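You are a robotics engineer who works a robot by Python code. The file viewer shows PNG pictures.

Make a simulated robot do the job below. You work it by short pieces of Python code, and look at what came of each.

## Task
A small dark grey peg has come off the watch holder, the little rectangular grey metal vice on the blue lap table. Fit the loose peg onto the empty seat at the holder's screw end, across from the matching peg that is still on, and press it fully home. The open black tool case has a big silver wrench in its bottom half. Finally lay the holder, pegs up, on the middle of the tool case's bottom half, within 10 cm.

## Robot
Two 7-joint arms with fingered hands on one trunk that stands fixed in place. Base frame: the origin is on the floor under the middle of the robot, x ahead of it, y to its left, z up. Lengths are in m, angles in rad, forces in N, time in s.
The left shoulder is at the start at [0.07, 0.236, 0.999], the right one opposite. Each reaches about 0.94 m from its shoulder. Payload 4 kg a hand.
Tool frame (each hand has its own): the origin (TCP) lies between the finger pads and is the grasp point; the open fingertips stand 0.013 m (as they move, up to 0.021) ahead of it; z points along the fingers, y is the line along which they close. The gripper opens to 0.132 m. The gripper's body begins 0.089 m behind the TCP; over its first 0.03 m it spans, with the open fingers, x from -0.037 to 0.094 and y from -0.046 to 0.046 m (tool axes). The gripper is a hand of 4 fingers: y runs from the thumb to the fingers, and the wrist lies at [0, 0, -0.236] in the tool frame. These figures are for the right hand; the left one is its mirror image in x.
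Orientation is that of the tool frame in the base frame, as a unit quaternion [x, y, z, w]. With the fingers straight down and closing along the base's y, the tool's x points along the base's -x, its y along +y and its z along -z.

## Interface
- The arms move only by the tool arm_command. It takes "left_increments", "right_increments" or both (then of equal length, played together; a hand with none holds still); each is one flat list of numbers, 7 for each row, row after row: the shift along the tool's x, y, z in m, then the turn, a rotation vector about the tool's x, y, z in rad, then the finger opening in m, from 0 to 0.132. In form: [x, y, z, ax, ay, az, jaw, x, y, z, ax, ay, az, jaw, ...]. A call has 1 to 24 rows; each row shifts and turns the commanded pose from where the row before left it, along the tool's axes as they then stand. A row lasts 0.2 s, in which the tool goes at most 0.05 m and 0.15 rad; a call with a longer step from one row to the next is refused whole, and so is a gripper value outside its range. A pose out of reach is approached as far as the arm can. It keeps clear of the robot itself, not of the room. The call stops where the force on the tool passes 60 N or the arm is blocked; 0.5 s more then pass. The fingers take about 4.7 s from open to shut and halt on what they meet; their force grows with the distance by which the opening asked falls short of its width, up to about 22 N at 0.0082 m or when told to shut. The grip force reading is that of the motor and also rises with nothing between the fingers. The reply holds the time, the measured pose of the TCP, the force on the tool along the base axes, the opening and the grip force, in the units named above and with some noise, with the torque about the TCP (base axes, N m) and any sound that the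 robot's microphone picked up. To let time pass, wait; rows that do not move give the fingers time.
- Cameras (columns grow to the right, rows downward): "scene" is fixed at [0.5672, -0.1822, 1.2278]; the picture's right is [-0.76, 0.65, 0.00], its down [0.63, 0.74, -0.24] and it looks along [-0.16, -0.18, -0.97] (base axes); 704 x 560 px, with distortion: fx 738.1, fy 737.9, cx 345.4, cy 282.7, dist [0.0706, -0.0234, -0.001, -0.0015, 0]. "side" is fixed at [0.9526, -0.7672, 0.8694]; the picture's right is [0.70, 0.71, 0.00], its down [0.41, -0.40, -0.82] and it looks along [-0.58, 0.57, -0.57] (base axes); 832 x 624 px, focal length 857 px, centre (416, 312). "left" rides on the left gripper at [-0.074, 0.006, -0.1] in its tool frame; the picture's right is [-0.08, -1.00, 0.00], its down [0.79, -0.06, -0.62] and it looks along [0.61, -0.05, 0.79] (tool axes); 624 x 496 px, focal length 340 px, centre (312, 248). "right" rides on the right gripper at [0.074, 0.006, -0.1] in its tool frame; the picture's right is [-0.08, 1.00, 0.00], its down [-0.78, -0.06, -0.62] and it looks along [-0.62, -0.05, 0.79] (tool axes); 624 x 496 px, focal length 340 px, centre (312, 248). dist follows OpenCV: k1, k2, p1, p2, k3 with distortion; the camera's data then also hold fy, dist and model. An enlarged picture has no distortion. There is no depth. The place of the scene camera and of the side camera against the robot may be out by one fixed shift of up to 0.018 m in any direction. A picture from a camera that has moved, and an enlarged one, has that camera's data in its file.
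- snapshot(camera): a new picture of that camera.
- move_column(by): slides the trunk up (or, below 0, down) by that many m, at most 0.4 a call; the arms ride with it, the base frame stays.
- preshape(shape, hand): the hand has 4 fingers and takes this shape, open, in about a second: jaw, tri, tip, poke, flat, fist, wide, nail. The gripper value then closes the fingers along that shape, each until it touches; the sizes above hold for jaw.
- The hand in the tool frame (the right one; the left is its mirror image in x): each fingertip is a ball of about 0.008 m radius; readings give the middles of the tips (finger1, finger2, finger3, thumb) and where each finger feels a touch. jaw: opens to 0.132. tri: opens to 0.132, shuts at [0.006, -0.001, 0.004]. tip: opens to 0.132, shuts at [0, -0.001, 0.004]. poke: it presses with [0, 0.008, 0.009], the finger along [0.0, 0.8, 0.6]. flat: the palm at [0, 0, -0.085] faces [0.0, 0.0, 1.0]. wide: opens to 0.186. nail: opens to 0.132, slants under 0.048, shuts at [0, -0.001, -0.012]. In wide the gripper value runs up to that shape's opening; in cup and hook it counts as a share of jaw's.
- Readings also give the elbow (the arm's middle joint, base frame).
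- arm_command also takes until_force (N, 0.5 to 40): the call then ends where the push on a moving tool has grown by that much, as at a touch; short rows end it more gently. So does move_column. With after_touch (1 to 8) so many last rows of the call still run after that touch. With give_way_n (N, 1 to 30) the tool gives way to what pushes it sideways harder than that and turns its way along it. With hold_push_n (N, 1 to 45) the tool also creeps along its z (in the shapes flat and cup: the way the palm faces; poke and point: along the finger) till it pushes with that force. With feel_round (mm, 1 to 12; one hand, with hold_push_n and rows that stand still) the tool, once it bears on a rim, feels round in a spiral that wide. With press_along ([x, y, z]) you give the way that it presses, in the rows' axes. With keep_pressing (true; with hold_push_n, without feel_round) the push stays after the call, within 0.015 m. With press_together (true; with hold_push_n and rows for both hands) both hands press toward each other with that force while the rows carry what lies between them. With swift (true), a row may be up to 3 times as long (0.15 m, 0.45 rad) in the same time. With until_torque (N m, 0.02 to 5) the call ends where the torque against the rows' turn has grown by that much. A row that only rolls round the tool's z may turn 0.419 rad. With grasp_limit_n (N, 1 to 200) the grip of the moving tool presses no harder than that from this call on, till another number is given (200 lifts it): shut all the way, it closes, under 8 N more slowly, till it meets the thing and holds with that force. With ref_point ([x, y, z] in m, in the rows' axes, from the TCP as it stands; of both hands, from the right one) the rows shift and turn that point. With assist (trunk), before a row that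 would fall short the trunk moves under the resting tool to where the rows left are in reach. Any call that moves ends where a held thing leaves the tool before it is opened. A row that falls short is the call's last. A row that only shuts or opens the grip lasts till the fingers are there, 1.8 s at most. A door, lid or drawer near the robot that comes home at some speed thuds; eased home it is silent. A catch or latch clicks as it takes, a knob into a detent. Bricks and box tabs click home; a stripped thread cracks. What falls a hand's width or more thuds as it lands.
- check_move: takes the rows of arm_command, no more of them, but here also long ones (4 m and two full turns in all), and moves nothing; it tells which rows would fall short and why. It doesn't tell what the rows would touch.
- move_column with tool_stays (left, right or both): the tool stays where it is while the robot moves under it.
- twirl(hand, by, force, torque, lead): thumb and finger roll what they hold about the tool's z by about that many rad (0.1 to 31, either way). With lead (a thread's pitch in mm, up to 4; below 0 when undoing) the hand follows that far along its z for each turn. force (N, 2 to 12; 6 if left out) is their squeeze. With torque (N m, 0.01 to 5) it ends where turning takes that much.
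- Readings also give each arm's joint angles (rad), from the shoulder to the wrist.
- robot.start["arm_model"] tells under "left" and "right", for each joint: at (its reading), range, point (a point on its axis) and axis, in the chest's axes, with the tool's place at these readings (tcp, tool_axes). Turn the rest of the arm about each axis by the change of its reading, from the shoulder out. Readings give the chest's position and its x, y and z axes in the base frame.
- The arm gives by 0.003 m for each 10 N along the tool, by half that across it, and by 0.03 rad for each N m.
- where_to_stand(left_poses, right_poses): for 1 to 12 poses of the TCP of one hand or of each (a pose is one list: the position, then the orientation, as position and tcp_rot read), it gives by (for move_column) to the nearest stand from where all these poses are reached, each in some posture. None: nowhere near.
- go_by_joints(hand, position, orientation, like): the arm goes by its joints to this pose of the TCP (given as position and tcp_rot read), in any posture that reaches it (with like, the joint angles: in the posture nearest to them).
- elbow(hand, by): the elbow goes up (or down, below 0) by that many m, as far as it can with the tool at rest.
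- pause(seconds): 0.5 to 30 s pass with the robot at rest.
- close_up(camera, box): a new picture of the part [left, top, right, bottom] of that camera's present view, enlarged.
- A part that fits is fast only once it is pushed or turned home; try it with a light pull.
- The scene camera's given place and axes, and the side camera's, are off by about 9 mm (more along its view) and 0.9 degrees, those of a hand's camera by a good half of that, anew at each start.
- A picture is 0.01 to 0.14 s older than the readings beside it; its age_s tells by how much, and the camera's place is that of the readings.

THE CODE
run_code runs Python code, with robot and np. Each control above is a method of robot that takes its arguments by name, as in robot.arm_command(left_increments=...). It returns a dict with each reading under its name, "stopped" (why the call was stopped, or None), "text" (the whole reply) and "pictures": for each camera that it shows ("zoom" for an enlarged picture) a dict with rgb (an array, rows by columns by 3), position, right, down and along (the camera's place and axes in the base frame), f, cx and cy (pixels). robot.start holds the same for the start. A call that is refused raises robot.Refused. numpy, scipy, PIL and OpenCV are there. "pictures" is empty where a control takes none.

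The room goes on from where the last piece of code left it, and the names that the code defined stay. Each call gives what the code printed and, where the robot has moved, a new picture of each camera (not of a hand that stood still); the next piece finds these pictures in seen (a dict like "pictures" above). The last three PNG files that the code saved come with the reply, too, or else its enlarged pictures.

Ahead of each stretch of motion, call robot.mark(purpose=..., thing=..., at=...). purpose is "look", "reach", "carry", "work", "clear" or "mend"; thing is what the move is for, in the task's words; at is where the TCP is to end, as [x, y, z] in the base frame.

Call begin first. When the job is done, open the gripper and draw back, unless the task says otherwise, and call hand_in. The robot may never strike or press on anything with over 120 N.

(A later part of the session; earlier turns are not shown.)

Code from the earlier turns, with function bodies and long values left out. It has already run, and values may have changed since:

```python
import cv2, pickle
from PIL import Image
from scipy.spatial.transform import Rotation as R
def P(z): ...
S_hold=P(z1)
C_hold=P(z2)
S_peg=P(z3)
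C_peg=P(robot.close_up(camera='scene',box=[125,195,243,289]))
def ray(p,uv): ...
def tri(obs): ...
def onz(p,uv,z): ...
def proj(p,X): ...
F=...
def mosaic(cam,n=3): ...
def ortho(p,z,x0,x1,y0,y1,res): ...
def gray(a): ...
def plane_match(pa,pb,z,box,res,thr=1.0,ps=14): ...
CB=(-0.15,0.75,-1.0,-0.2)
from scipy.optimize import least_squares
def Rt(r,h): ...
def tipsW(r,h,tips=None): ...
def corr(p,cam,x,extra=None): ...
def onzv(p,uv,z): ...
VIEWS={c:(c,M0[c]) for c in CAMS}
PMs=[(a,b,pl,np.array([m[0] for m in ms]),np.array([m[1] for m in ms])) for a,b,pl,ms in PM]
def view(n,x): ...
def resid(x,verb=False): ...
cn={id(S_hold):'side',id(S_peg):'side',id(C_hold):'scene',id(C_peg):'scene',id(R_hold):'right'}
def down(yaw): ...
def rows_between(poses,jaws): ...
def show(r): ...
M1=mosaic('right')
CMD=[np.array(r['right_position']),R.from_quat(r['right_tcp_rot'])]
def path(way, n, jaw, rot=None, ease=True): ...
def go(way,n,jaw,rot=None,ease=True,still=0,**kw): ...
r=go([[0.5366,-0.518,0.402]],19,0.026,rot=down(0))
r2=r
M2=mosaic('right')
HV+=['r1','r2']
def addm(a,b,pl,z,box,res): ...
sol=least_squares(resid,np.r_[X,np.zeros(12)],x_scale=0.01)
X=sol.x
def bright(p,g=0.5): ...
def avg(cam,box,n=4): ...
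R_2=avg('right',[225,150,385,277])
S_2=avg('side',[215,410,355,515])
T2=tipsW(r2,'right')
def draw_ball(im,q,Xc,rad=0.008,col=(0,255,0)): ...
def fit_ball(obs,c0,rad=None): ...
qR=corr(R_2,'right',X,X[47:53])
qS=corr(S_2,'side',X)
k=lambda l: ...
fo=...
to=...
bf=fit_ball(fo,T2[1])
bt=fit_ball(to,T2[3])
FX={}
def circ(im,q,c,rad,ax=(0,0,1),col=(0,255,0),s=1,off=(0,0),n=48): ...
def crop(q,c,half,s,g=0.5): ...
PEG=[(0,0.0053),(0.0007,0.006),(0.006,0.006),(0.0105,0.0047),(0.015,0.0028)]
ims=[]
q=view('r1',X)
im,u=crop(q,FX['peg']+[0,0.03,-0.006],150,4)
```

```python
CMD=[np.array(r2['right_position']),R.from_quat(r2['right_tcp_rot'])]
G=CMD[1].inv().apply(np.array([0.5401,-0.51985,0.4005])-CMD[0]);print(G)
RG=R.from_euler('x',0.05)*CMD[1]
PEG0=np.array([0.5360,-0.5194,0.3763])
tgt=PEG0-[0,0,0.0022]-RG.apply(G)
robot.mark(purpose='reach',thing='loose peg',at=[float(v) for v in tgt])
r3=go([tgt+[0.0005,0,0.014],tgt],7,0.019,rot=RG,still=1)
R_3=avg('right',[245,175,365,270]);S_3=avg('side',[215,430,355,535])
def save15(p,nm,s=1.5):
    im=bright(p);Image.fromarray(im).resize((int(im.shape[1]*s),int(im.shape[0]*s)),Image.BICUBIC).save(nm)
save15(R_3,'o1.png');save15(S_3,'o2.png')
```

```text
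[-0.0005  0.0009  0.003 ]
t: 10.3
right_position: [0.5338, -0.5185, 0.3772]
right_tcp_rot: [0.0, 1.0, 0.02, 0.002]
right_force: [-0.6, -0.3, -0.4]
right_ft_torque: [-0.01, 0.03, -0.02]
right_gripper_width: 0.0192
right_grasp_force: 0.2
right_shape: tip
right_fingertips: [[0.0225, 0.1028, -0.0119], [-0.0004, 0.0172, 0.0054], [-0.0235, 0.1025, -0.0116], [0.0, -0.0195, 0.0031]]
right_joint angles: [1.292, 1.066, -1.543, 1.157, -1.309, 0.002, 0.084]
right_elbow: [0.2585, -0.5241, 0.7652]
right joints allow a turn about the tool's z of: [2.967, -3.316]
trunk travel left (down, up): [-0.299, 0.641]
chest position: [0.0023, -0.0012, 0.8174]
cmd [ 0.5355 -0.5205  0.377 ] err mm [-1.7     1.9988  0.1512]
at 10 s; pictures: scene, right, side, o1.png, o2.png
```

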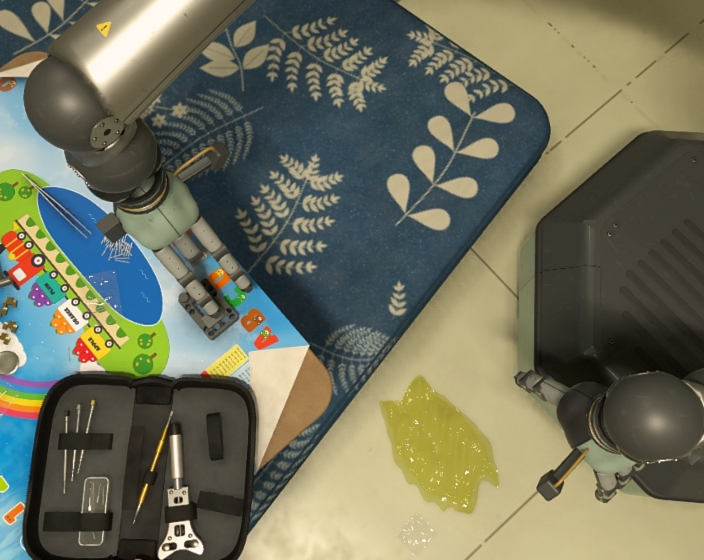

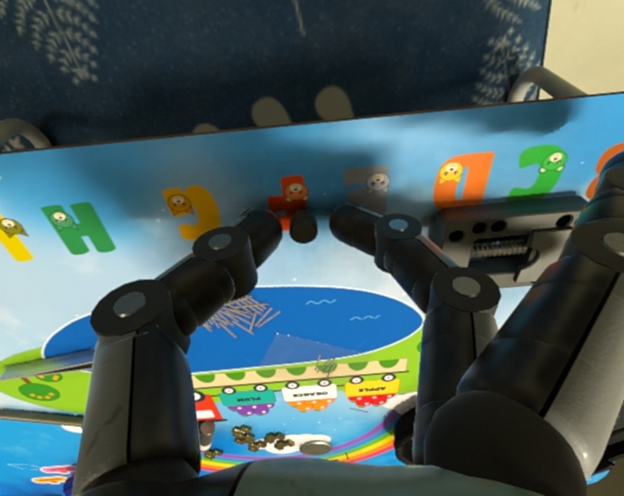

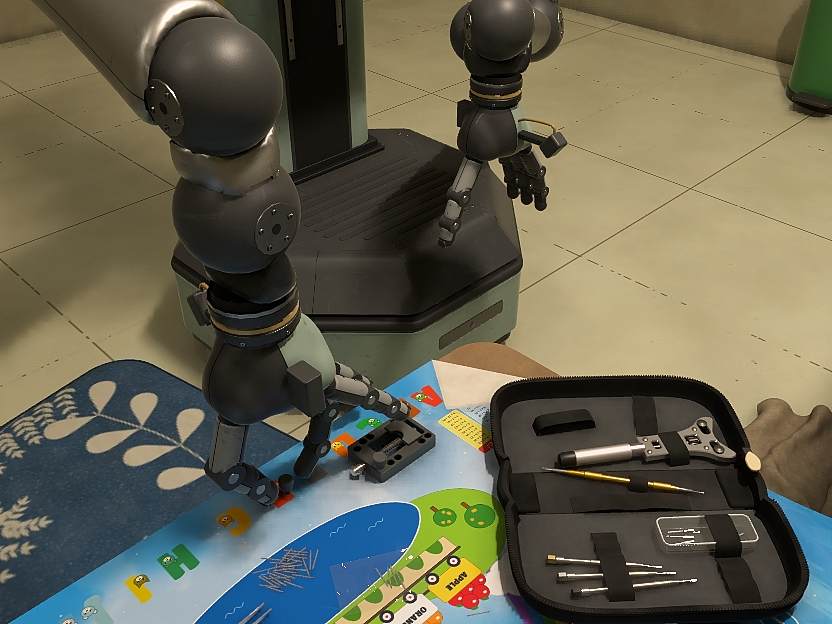

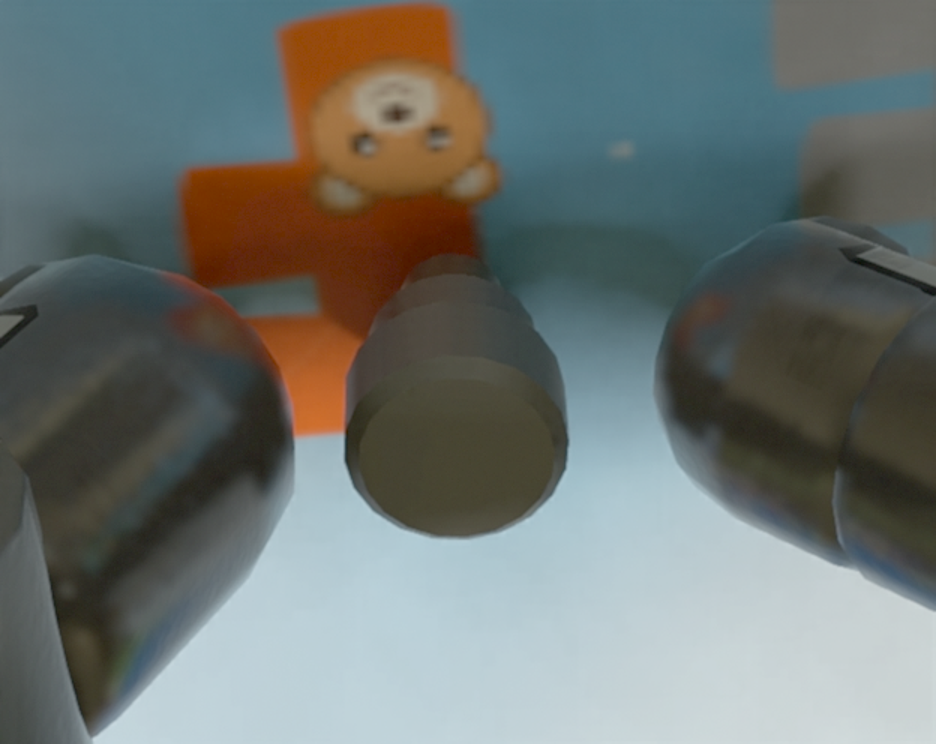

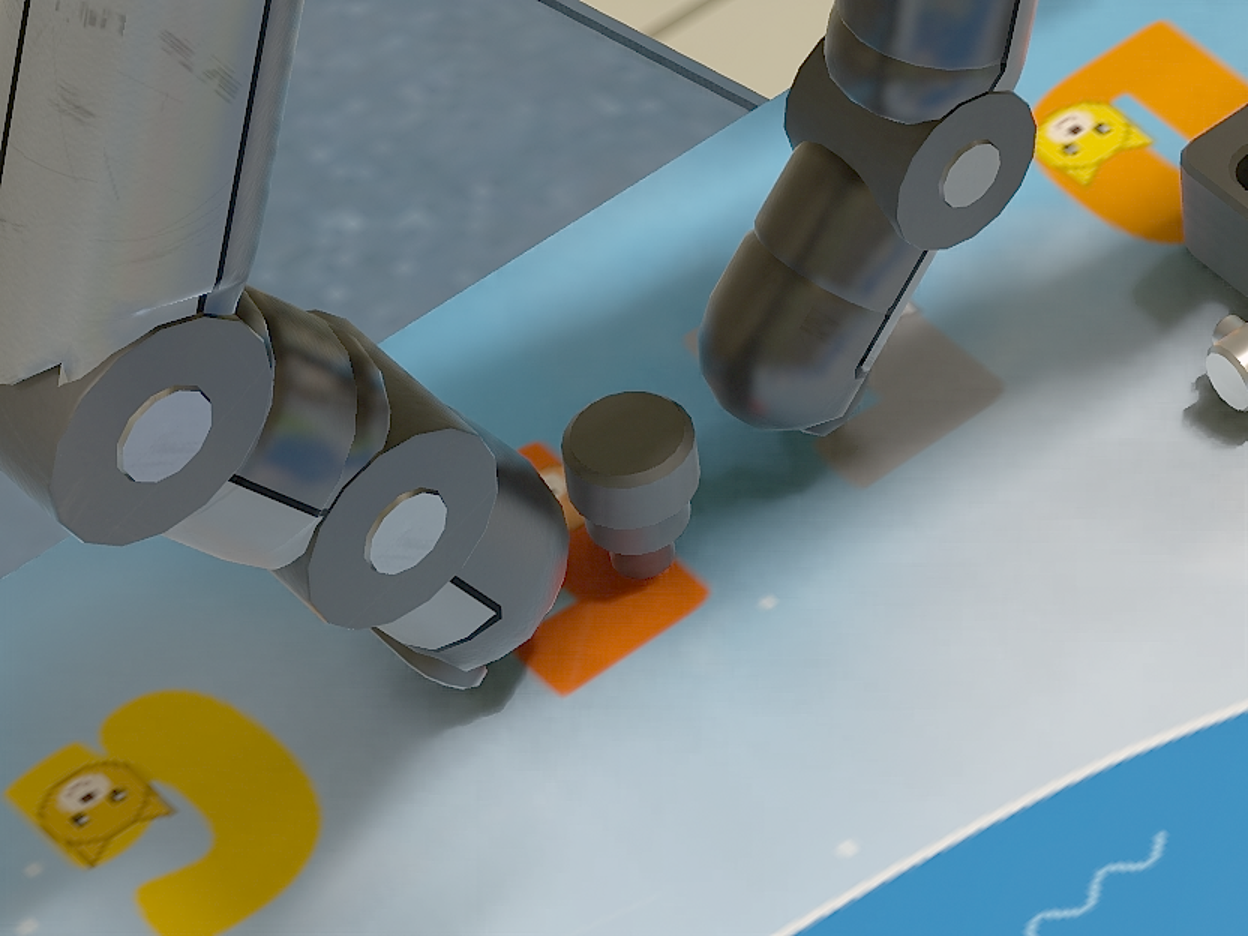

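```python
REF=view('scene',X);ZT=X[27]
def locate_hand(box=(0.49,0.70,-0.70,-0.30)):
    m=mosaic('right');q=corr(m,'right',X)
    ms=plane_match(REF,q,ZT,box,0.0004)
    W=onzv(REF,np.array([a for a,b in ms]),ZT);ub=np.array([b for a,b in ms])
    f=lambda e:np.r_[((onzv(corr(m,'right',X,e),ub,ZT)-W)[:,:2]).ravel()/0.0001,e[:3]/0.004,e[3:]/0.001]
    s=least_squares(f,np.zeros(6),x_scale=0.001,loss='soft_l1');print('hand pose fix',s.x,np.std(s.fun)*0.1)
    return s.x,m
E3,M3=locate_hand()
qR=corr(R_3,'right',X,E3);qS=corr(S_3,'side',X)
fo=[(qR,k([(654,385),(658,350),(667,320),(685,290),(705,264),(740,240),(775,224),(660,420),(673,457),(697,485)])),(qS,k([(699,345),(702,372),(718,400),(742,421),(768,431),(795,430),(703,318)]))]
to=[(qR,k([(95,255),(140,262),(183,275),(225,302),(260,338),(282,380),(293,420),(295,460)])),(qS,k([(525,457),(545,480),(561,508),(569,541),(564,577),(550,610),(530,638),(500,657)]))]
T3=tipsW(r3,'right')
bf=fit_ball(fo,T3[1]);bt=fit_ball(to,T3[3]);print(bf,bt,T3[[1,3]])
pg=tri([(qR,k((457,454))),(qS,k((630,434)))]);print(pg)
Gw=(bf[0][:3]+bt[0][:3])/2+[0,(bt[0][3]-bf[0][3])/2,0];print(Gw,Gw-pg[0])
Image.fromarray(bright(C_peg)[200:330,250:380]).resize((650,650),Image.BICUBIC).save('o1.png')
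Image.fromarray(bright(C_hold)[130:300,160:390]).resize((920,680),Image.BICUBIC).save('o2.png')
```

```text
sift 169 patch 93 inl 86
hand pose fix [ 0.0007  0.0002 -0.0006  0.0018 -0.0006 -0.0002] 0.03993110324283088
(array([ 0.535 , -0.5012,  0.3741,  0.0079]), np.float64(0.0773526078199306)) (array([ 0.535 , -0.5377,  0.3748,  0.0099]), np.float64(0.061225155049960484)) [[ 0.5342 -0.5011  0.3725]
 [ 0.5338 -0.5379  0.3733]]
(array([ 0.5361, -0.5194,  0.3766]), [0.1, 0.1])
[ 0.535  -0.5185  0.3745] [-0.0011  0.0009 -0.0021]
at 10 s; pictures: o1.png, o2.png
```

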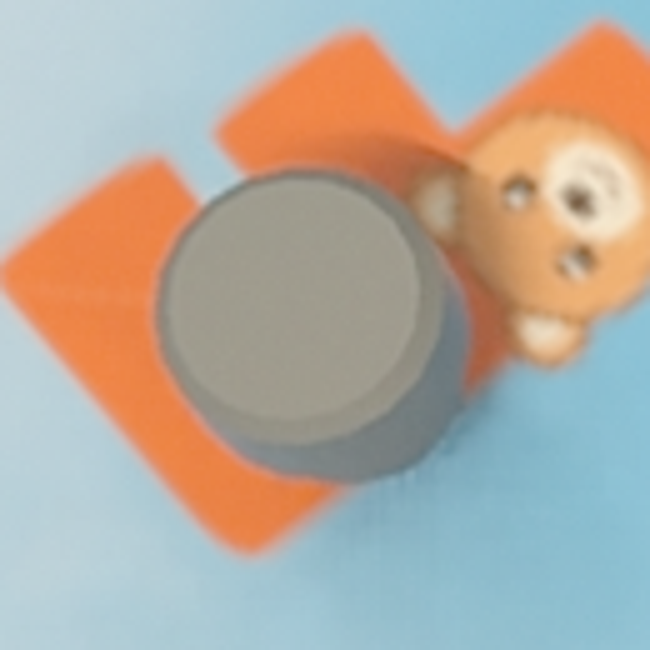

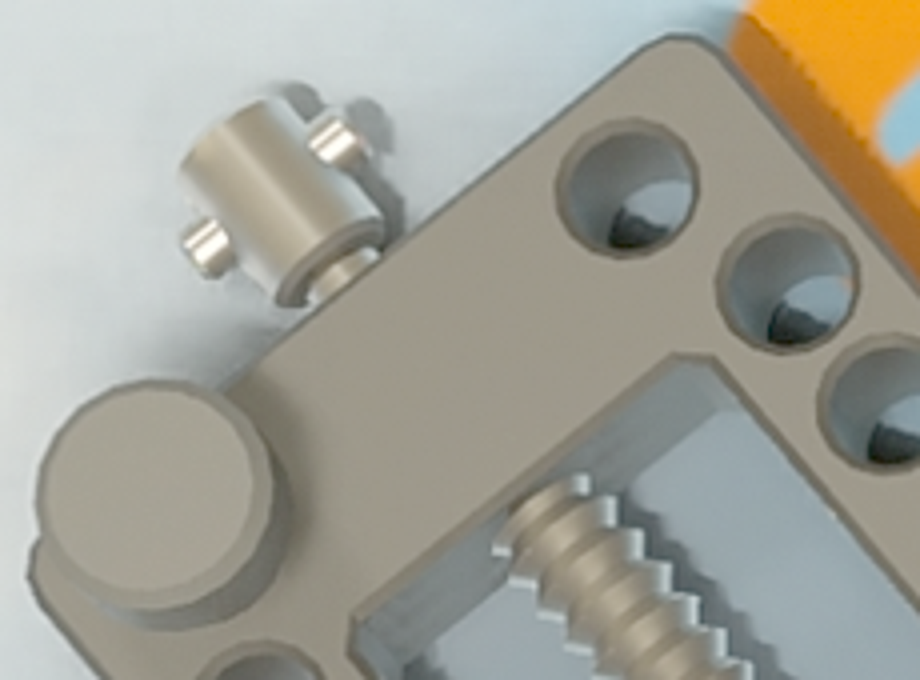

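```python
def rel(d,n,jaw,**kw): return go([CMD[0]+np.array(d)],n,jaw,**kw)
r4=rel([0.0010,-0.0008,-0.0005],2,0.0155,still=1)
R_4=avg('right',[245,175,365,270]);S_4=avg('side',[215,430,355,535])
save15(R_4,'o1.png');save15(S_4,'o2.png')
E4,M4=locate_hand()
print(corr(M4,'right',X,E4)['position']-corr(M3,'right',X,E3)['position'])
```

```text
t: 11.4
right_position: [0.5343, -0.5189, 0.3771]
right_tcp_rot: [0.0, 1.0, 0.02, 0.002]
right_force: [-0.1, -0.3, -0.3]
right_ft_torque: [-0.02, 0.04, 0.0]
right_gripper_width: 0.0144
right_grasp_force: 0.1
right_shape: tip
right_fingertips: [[0.0227, 0.1026, -0.0124], [0.0003, 0.0159, 0.0053], [-0.0233, 0.1029, -0.0134], [-0.0005, -0.0175, 0.0029]]
right_joint angles: [1.292, 1.065, -1.543, 1.152, -1.309, 0.002, 0.082]
right_elbow: [0.2588, -0.5267, 0.7689]
right joints allow a turn about the tool's z of: [2.967, -3.316]
trunk travel left (down, up): [-0.299, 0.641]
chest position: [0.0023, -0.0012, 0.8174]
cmd [ 0.5365 -0.5213  0.3765] err mm [-2.2     2.3988  0.5512]
sift 175 patch 91 inl 84
hand pose fix [ 0.0014 -0.0009  0.0008  0.0012 -0.0002  0.0006] 0.046957673268746836
[ 0.0005 -0.0005 -0.0001]
at 11 s; pictures: scene, right, side, o1.png, o2.png
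```

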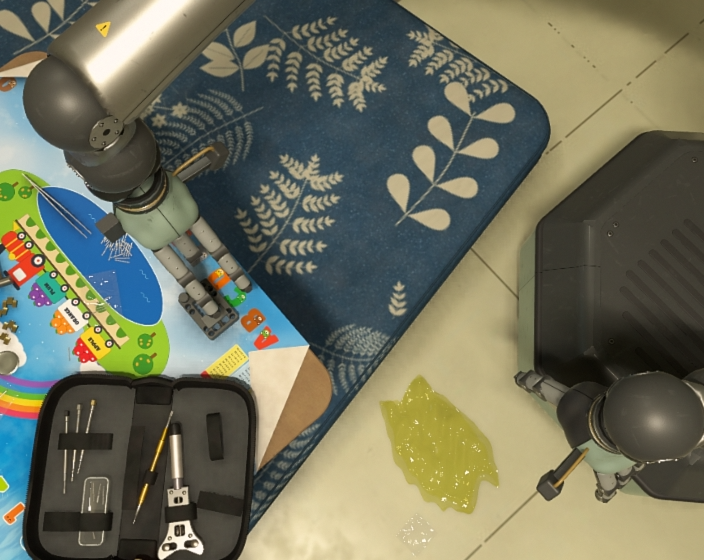

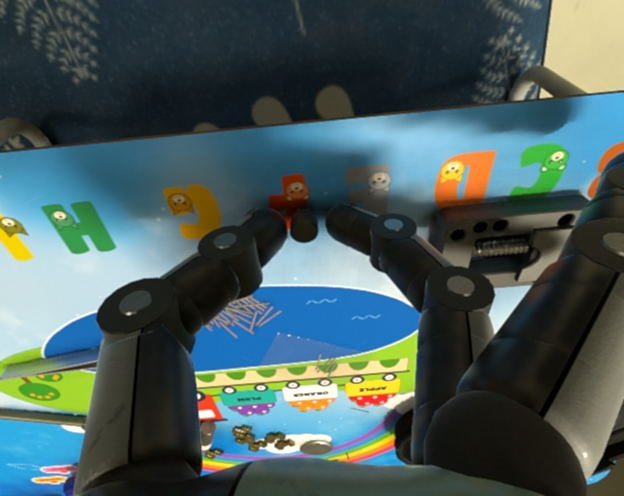

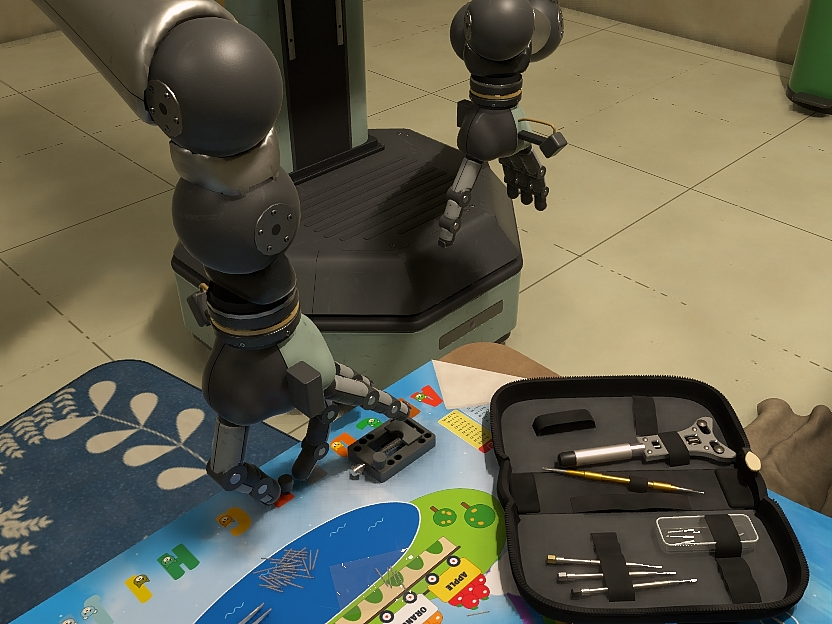

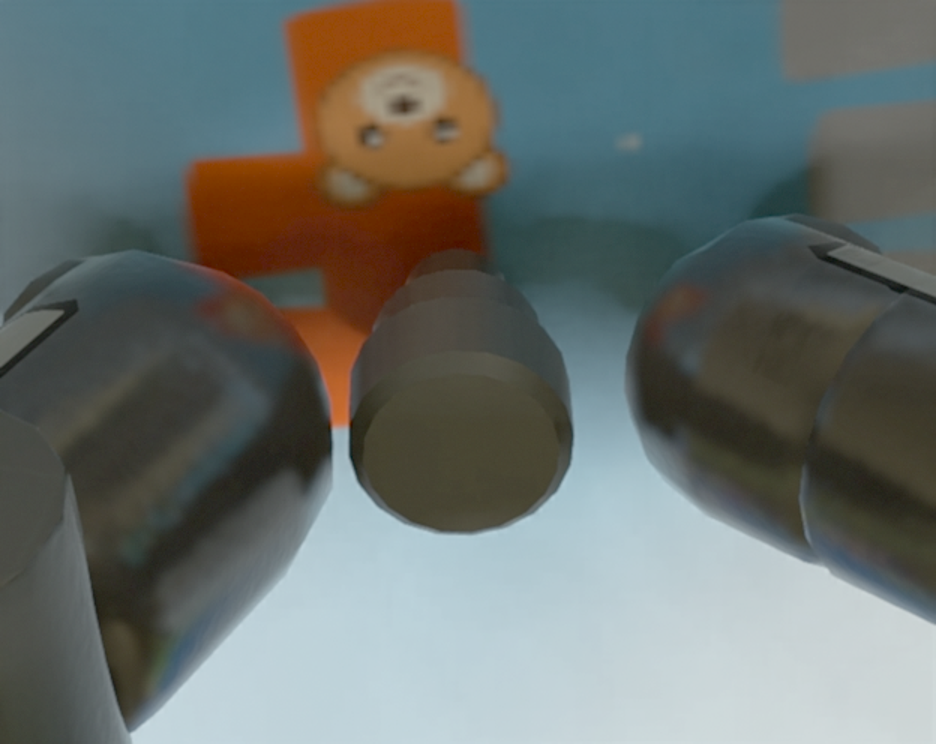

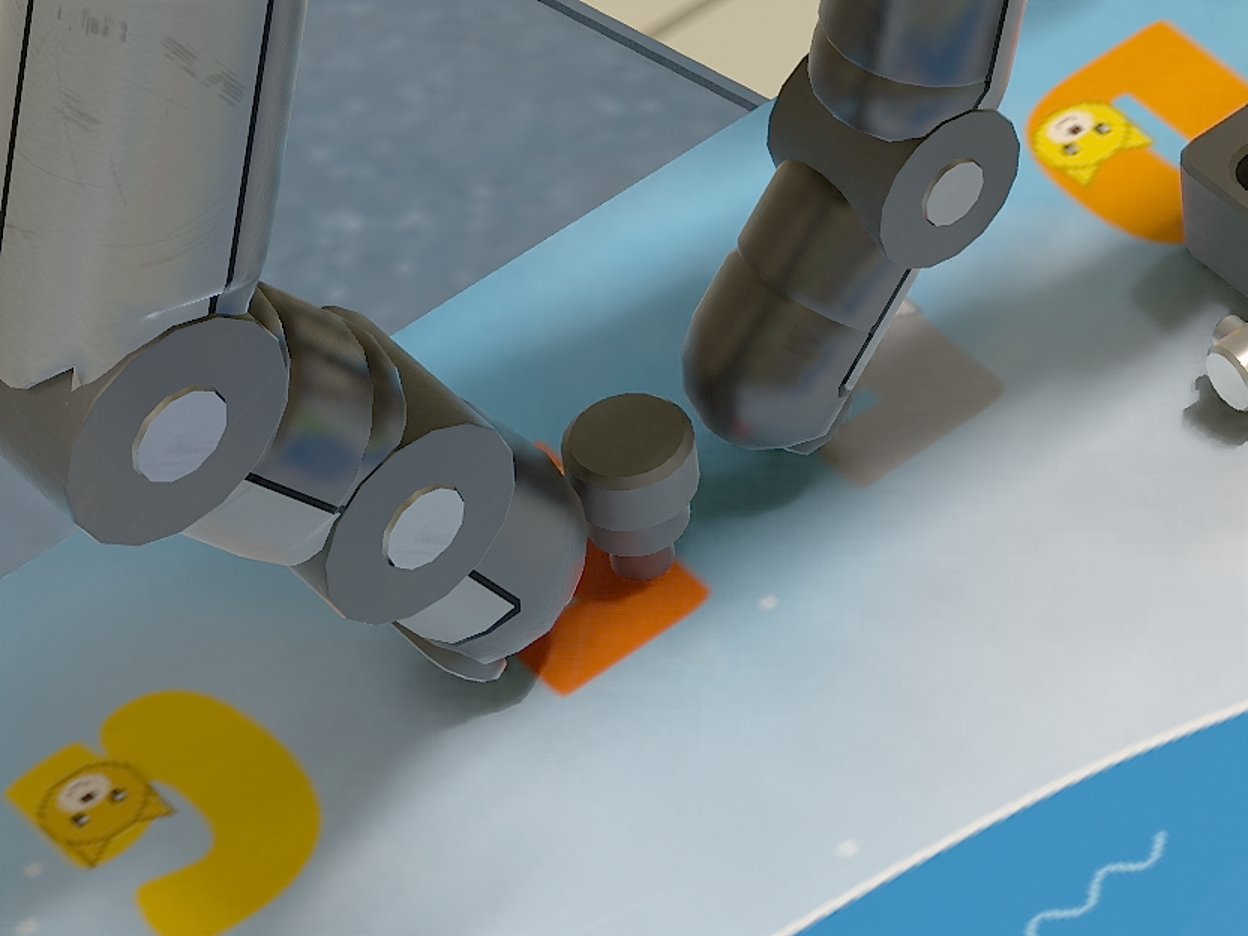

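```python
poses,rows=path([CMD[0]+[0.0006,-0.0011,-0.0006]],2,0.0155)
rows+=[0,0,0,0,0,0,0.0155]+[0,0,0,0,0,0,0.0]*2
r5=show(robot.arm_command(right_increments=rows,grasp_limit_n=7));CMD[0],CMD[1]=poses[-1]
R_5=avg('right',[245,175,365,270]);S_5=avg('side',[215,430,355,535])
save15(R_5,'o1.png');save15(S_5,'o2.png')
```

```text
t: 13.4
right_position: [0.5353, -0.5207, 0.3765]
right_tcp_rot: [0.0, 1.0, 0.02, 0.002]
right_force: [0.0, 0.3, -0.8]
right_mean force: [0.33, 0.39, 0.31]
right_ft_torque: [0.0, -0.01, 0.0]
right_gripper_width: 0.007
right_grasp_force: 7.2
right_shape: tip
right_fingertips: [[0.0228, 0.0915, -0.0034], [-0.0001, 0.0116, 0.0053], [-0.023, 0.092, -0.0036], [0.0, -0.0125, 0.0029]]
right_touch: [-, [0.0002, 0.0047, 0.0051], -, [0.0005, -0.0063, 0.0046]]
right_joint angles: [1.292, 1.061, -1.543, 1.143, -1.307, 0.003, 0.077]
right_elbow: [0.2612, -0.5204, 0.7651]
right joints allow a turn about the tool's z of: [2.967, -3.316]
trunk travel left (down, up): [-0.299, 0.641]
chest position: [0.0023, -0.0012, 0.8174]
at 13 s; pictures: scene, right, side, o1.png, o2.png
```

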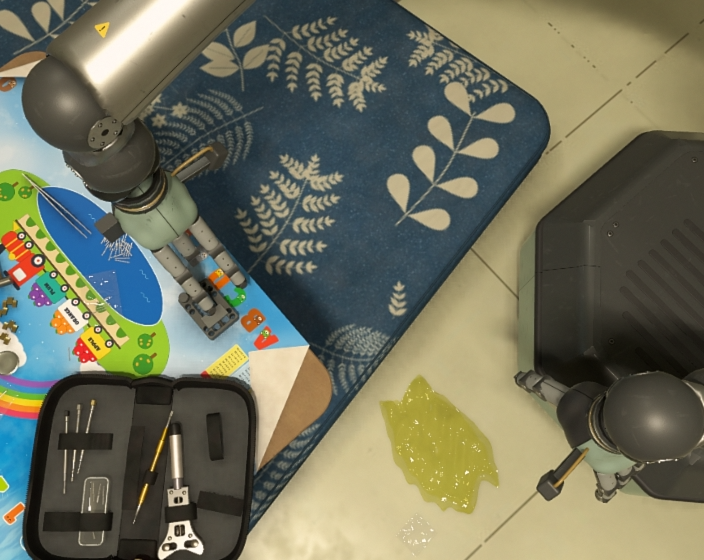

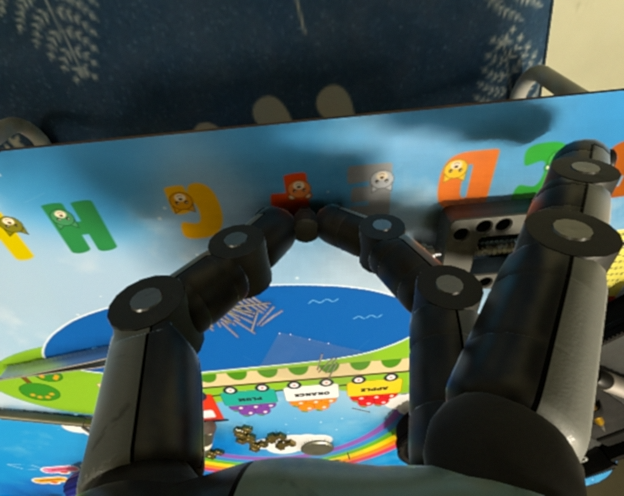

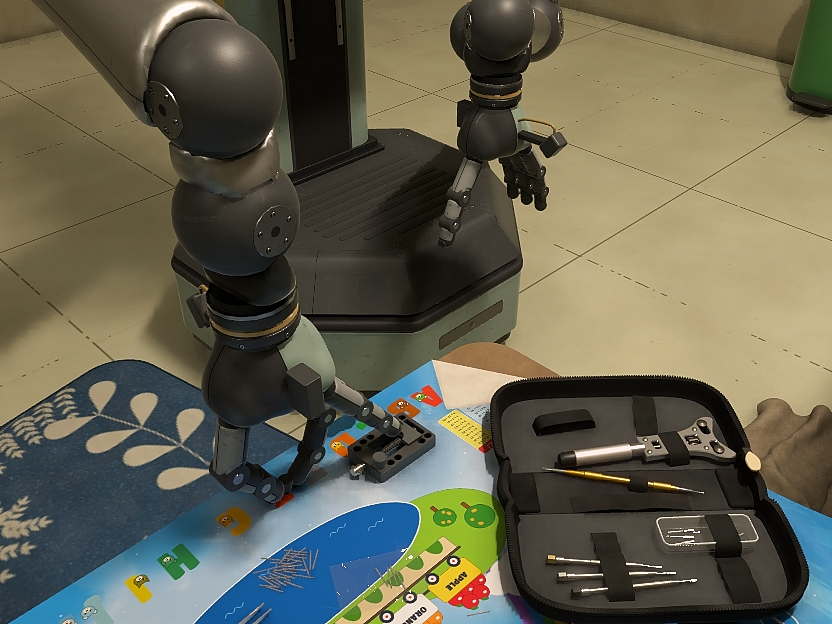

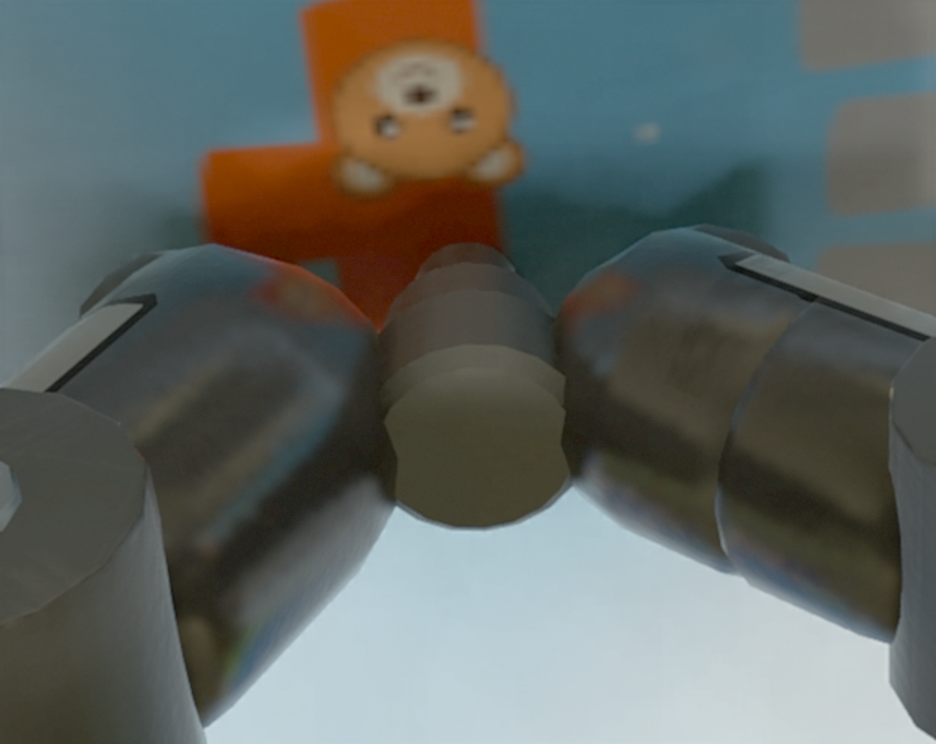

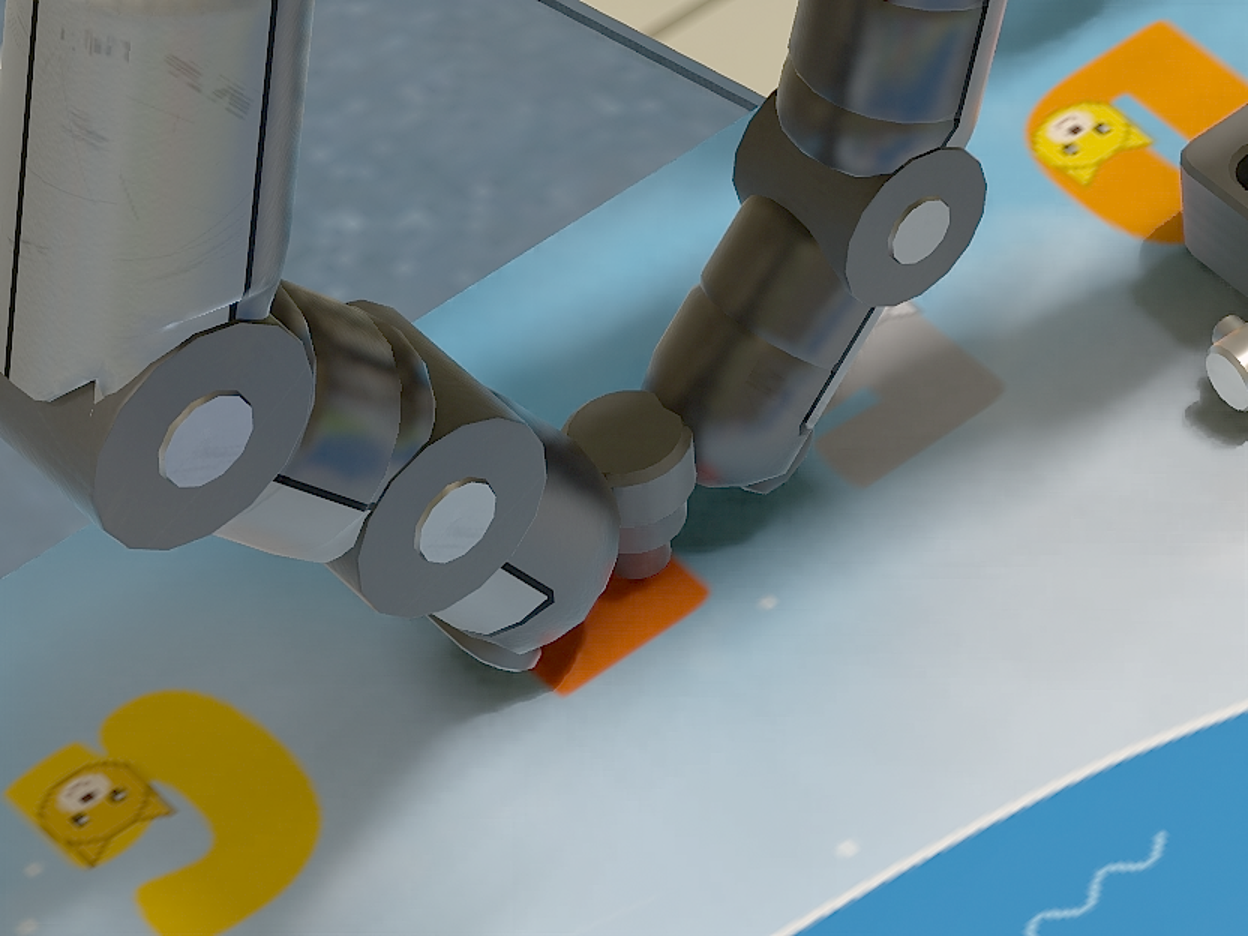

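```python
c0=CMD[0].copy();d=np.array([0.0115,0.0641,0.0145])
robot.mark(purpose='carry',thing='loose peg',at=[float(v) for v in np.array(r5['right_position'])+d])
r6=go([c0+[0,0.001,0.014],c0+[0.005,0.03,0.026],c0+[0.0112,0.0625,0.021],c0+d],12,0.0,still=2)
R_6=avg('right',[245,165,365,260]);S_6=avg('side',[290,385,430,490])
save15(R_6,'o1.png');save15(S_6,'o2.png')
E6,M6=locate_hand()
```

```text
t: 16.3
right_position: [0.5465, -0.4562, 0.3913]
right_tcp_rot: [0.0, 1.0, 0.024, -0.002]
right_force: [-0.8, 0.5, 0.4]
right_mean force: [0.15, -0.08, -0.29]
right_ft_torque: [-0.01, -0.01, 0.01]
right_gripper_width: 0.007
right_grasp_force: 7.1
right_shape: tip
right_fingertips: [[0.0227, 0.0867, -0.0006], [-0.0001, 0.0116, 0.0053], [-0.0232, 0.0876, 0.0001], [0.0, -0.0125, 0.0029]]
right_touch: [-, [0.0007, 0.0044, 0.0047], -, [-0.0001, -0.006, 0.0042]]
right_joint angles: [1.389, 1.014, -1.66, 1.288, -1.299, 0.019, 0.274]
right_elbow: [0.2769, -0.5176, 0.78]
right joints allow a turn about the tool's z of: [2.793, -3.491]
trunk travel left (down, up): [-0.299, 0.641]
chest position: [0.0024, -0.0014, 0.8202]
cmd [ 0.5486 -0.4583  0.3904] err mm [-2.1     2.0988  0.8512]
sift 263 patch 110 inl 106
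hand pose fix [ 0.0001 -0.0007  0.0005 -0.      0.0002 -0.0001] 0.04414636721294994
at 16 s; pictures: scene, right, side, o1.png, o2.png
```

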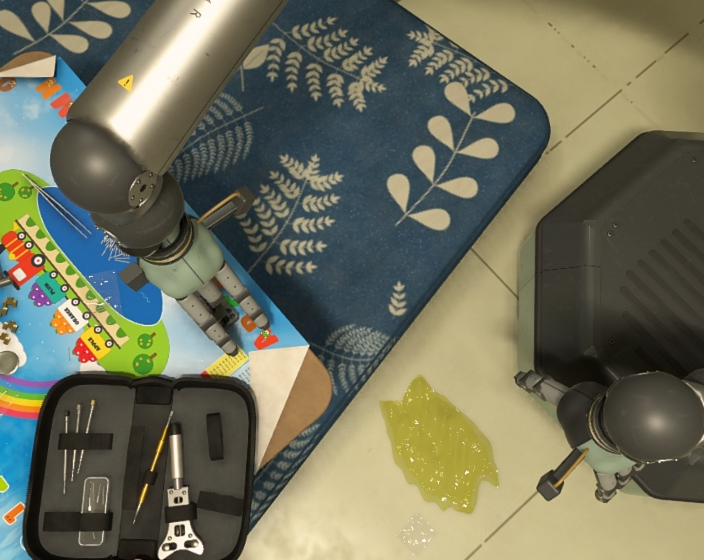

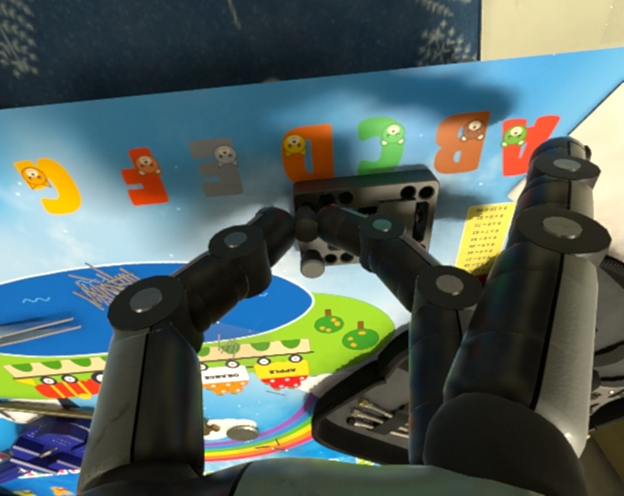

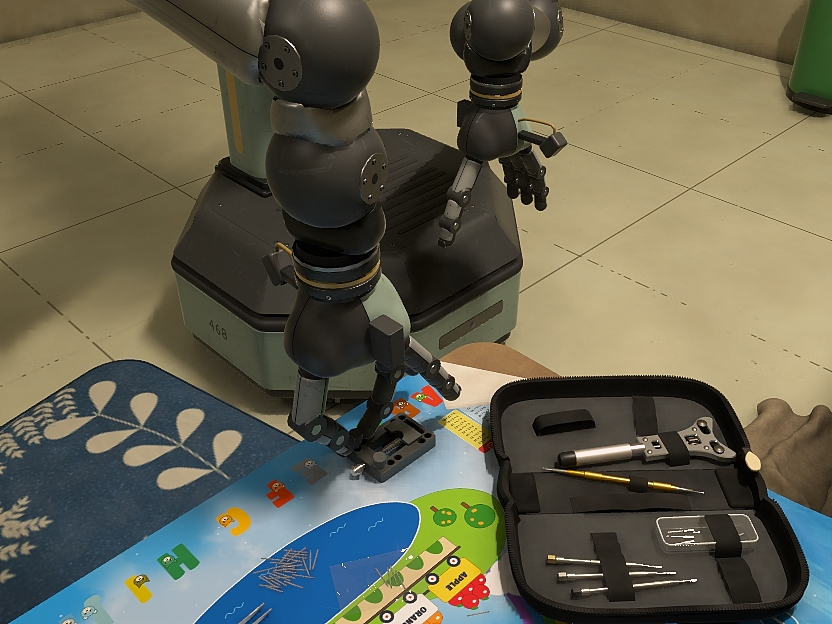

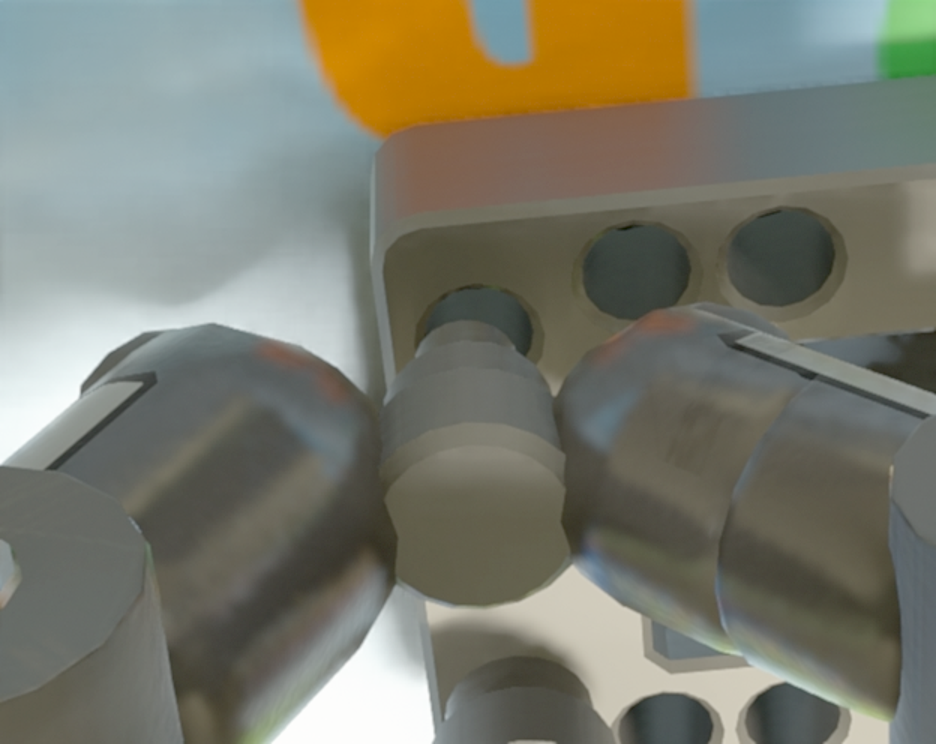

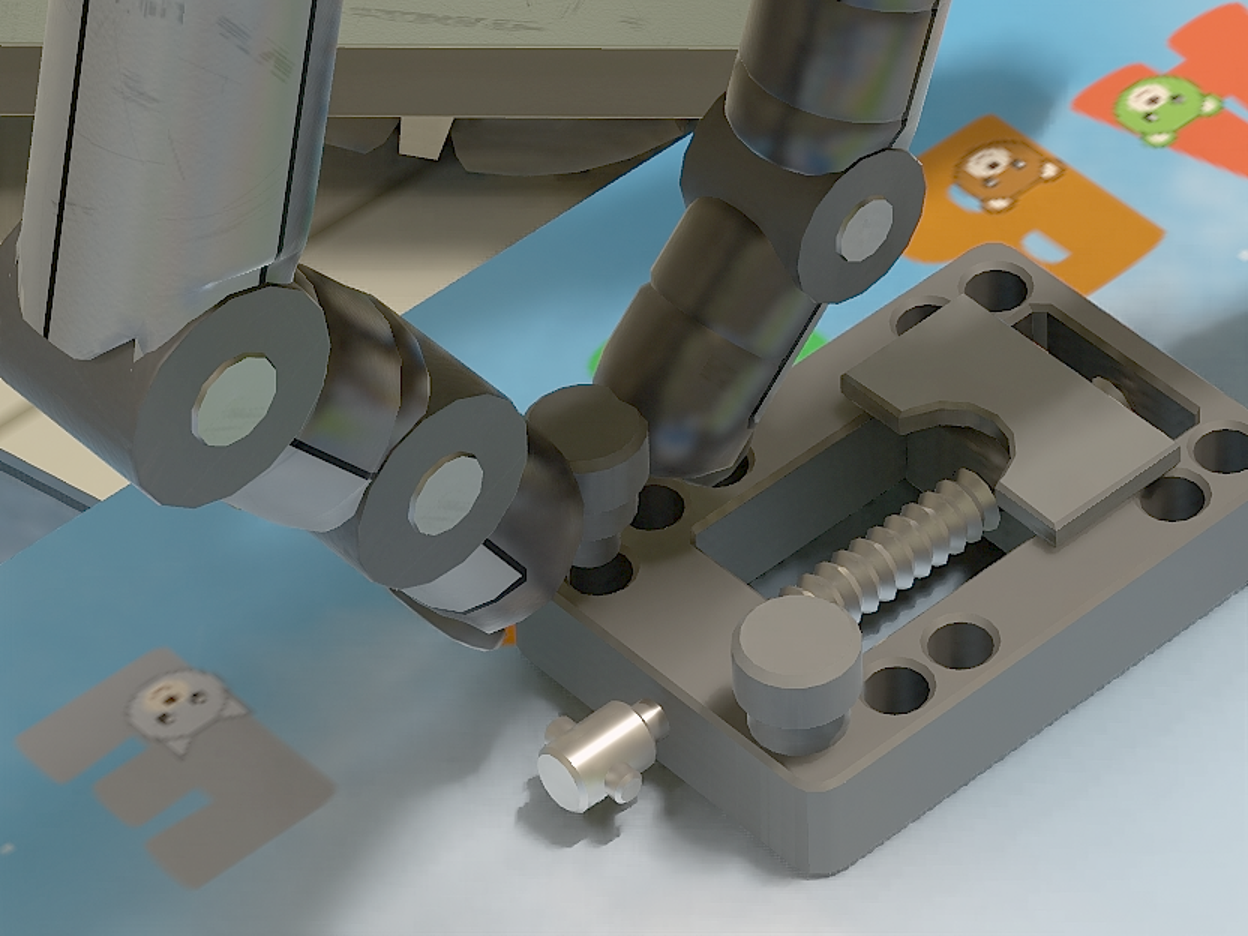

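```python
def fit_circle(obs,c0,rad=None):
    def f(x):
        return [np.linalg.norm((onz(q,uv,x[2])-x[:3])[:2])-(x[3] if rad is None else rad) for q,pts in obs for uv in pts]
    s=least_squares(f,np.r_[c0,0.003],x_scale=0.001);return s.x,np.std(s.fun)*1000
qR=corr(R_6,'right',X,E6);qS=corr(S_6,'side',X)
pin=fit_circle([(qR,k([(467,320),(440,327),(420,345),(495,327),(513,345)])),(qS,k([(620,548),(612,561),(595,567),(578,565)]))],FX['H1']+[0,0,0.003])
hole=fit_circle([(qR,k([(478,284),(543,337),(416,335),(525,300),(437,298)])),(qS,k([(640,570),(602,596),(625,590),(578,588)]))],FX['H1'])
print(pin,hole,FX['H1'])
print('H2',tri([(qR,k((638,274))),(qS,k((653,505)))]),FX['H2'])
top=tri([(qR,k((477,522))),(qS,k((587,423)))]);print(top)
ims=[]
for q,half,s in [(qR,120,3),(qS,90,4)]:
    im,u=crop(q,pin[0][:3]+[0,0,0.005],half,s,0.4)
    circ(im,q,pin[0][:3],pin[0][3],s=s,off=u,n=24);circ(im,q,hole[0][:3],hole[0][3],s=s,off=u,n=24,col=(255,0,0));circ(im,q,top[0],0.0051,s=s,off=u,n=24)
    ims.append(im)
Image.fromarray(np.hstack(ims)).save('o1.png')
```

```text
(array([ 0.5471, -0.4563,  0.3761,  0.0028]), np.float64(0.06805813656027826)) (array([ 0.5475, -0.4555,  0.373 ,  0.0036]), np.float64(0.1362870589681049)) [ 0.5474 -0.4555  0.3726]
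H2 (array([ 0.5444, -0.4464,  0.3727]), [0.0, 0.0]) [ 0.5444 -0.4465  0.3727]
(array([ 0.5472, -0.4561,  0.3911]), [0.2, 0.2])
at 16 s; pictures: o1.png
```

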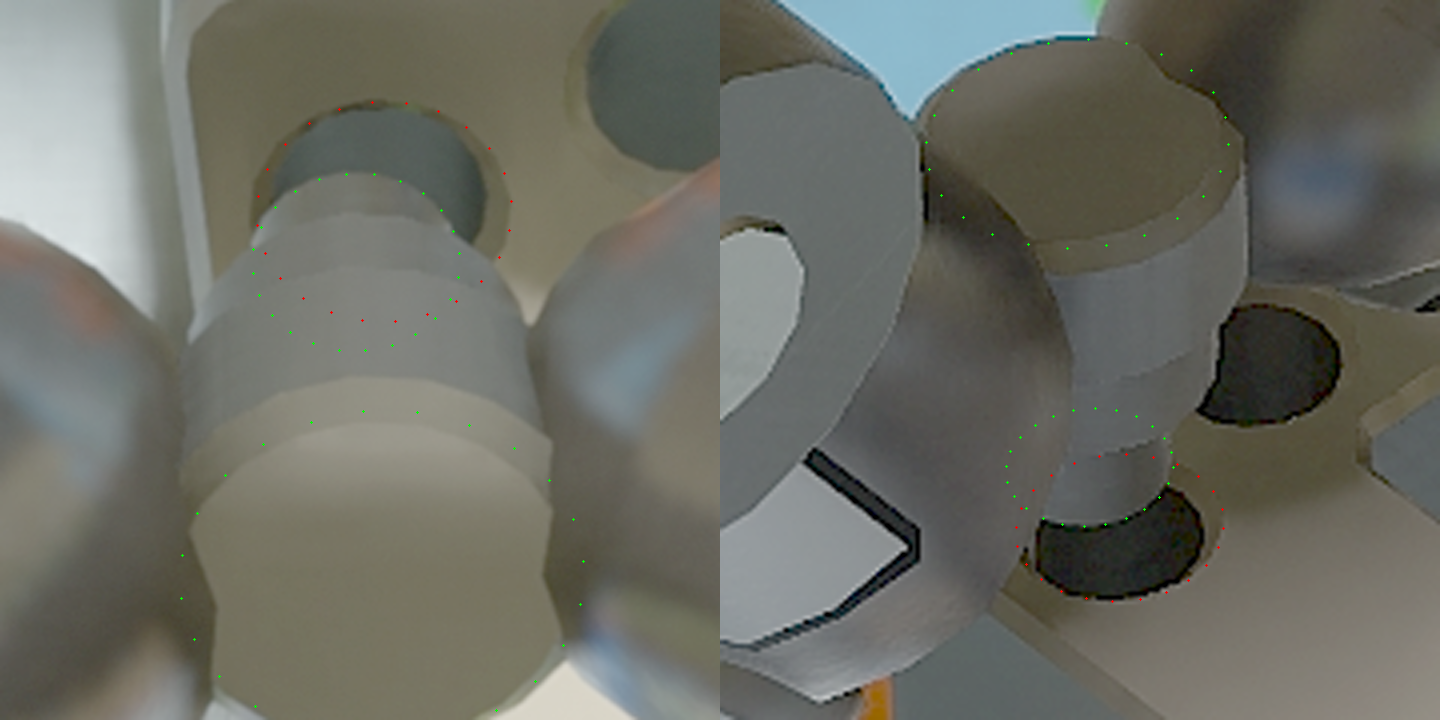

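```python
robot.mark(purpose='work',thing='loose peg',at=[0.5468,-0.4554,0.3833])
r7=rel([0.0003,0.0008,-0.0029],3,0.0,still=2)
R_7=avg('right',[245,165,365,260]);S_7=avg('side',[290,385,430,490])
E7,M7=locate_hand()
def cam_T(q): 
    T=np.eye(4);T[:3,:3]=np.array([q['right'],q['down'],q['along']]).T;T[:3,3]=q['position'];return T
PINc=np.linalg.inv(cam_T(qR))@np.r_[pin[0][:3],1];TOPc=np.linalg.inv(cam_T(qR))@np.r_[top[0],1]
HOLE=np.array([0.54745,-0.4555,0.3727])
def pinview(Rp,Sp,E):
    q1=corr(Rp,'right',X,E);q2=corr(Sp,'side',X);pw=(cam_T(q1)@PINc)[:3];tw=(cam_T(q1)@TOPc)[:3]
    print('pin-hole mm',(pw-HOLE)*1000,'top',tw)
    ims=[]
    for q,half,s in [(q1,120,3),(q2,90,4)]:
        im,u=crop(q,pw+[0,0,0.005],half,s,0.4)
        circ(im,q,pw,0.0028,s=s,off=u,n=24);circ(im,q,HOLE,0.0036,s=s,off=u,n=24,col=(255,0,0));circ(im,q,tw,0.0051,s=s,off=u,n=24)
        ims.append(im)
    Image.fromarray(np.hstack(ims)).save('o1.png')
pinview(R_7,S_7,E7)
```

```text
t: 17.4
right_position: [0.5471, -0.4568, 0.3884]
right_tcp_rot: [0.0, 1.0, 0.024, -0.002]
right_force: [0.0, 0.2, -0.5]
right_mean force: [0.1, -0.18, -0.54]
right_ft_torque: [-0.02, 0.02, -0.01]
right_gripper_width: 0.007
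right_grasp_force: 6.8
right_shape: tip
right_fingertips: [[0.0227, 0.0867, -0.0006], [-0.0001, 0.0116, 0.0053], [-0.0232, 0.0876, 0.0001], [0.0, -0.0125, 0.0029]]
right_touch: [-, [0.0006, 0.0052, 0.0046], -, [-0.0004, -0.0063, 0.0036]]
right_joint angles: [1.384, 1.009, -1.662, 1.281, -1.293, 0.019, 0.272]
right_elbow: [0.277, -0.51, 0.7783]
right joints allow a turn about the tool's z of: [2.793, -3.491]
trunk travel left (down, up): [-0.299, 0.641]
chest position: [0.0024, -0.0014, 0.8202]
cmd [ 0.5489 -0.4575  0.3875] err mm [-1.8     0.6988  0.8512]
sift 217 patch 95 inl 87
hand pose fix [ 0.0004  0.0007  0.0005 -0.0003  0.0003 -0.0003] 0.041821938891276986
pin-hole mm [ 0.2471 -0.1032 -0.1926] top [ 0.5478 -0.4554  0.3875]
at 17 s; pictures: scene, right, side, o1.png
```

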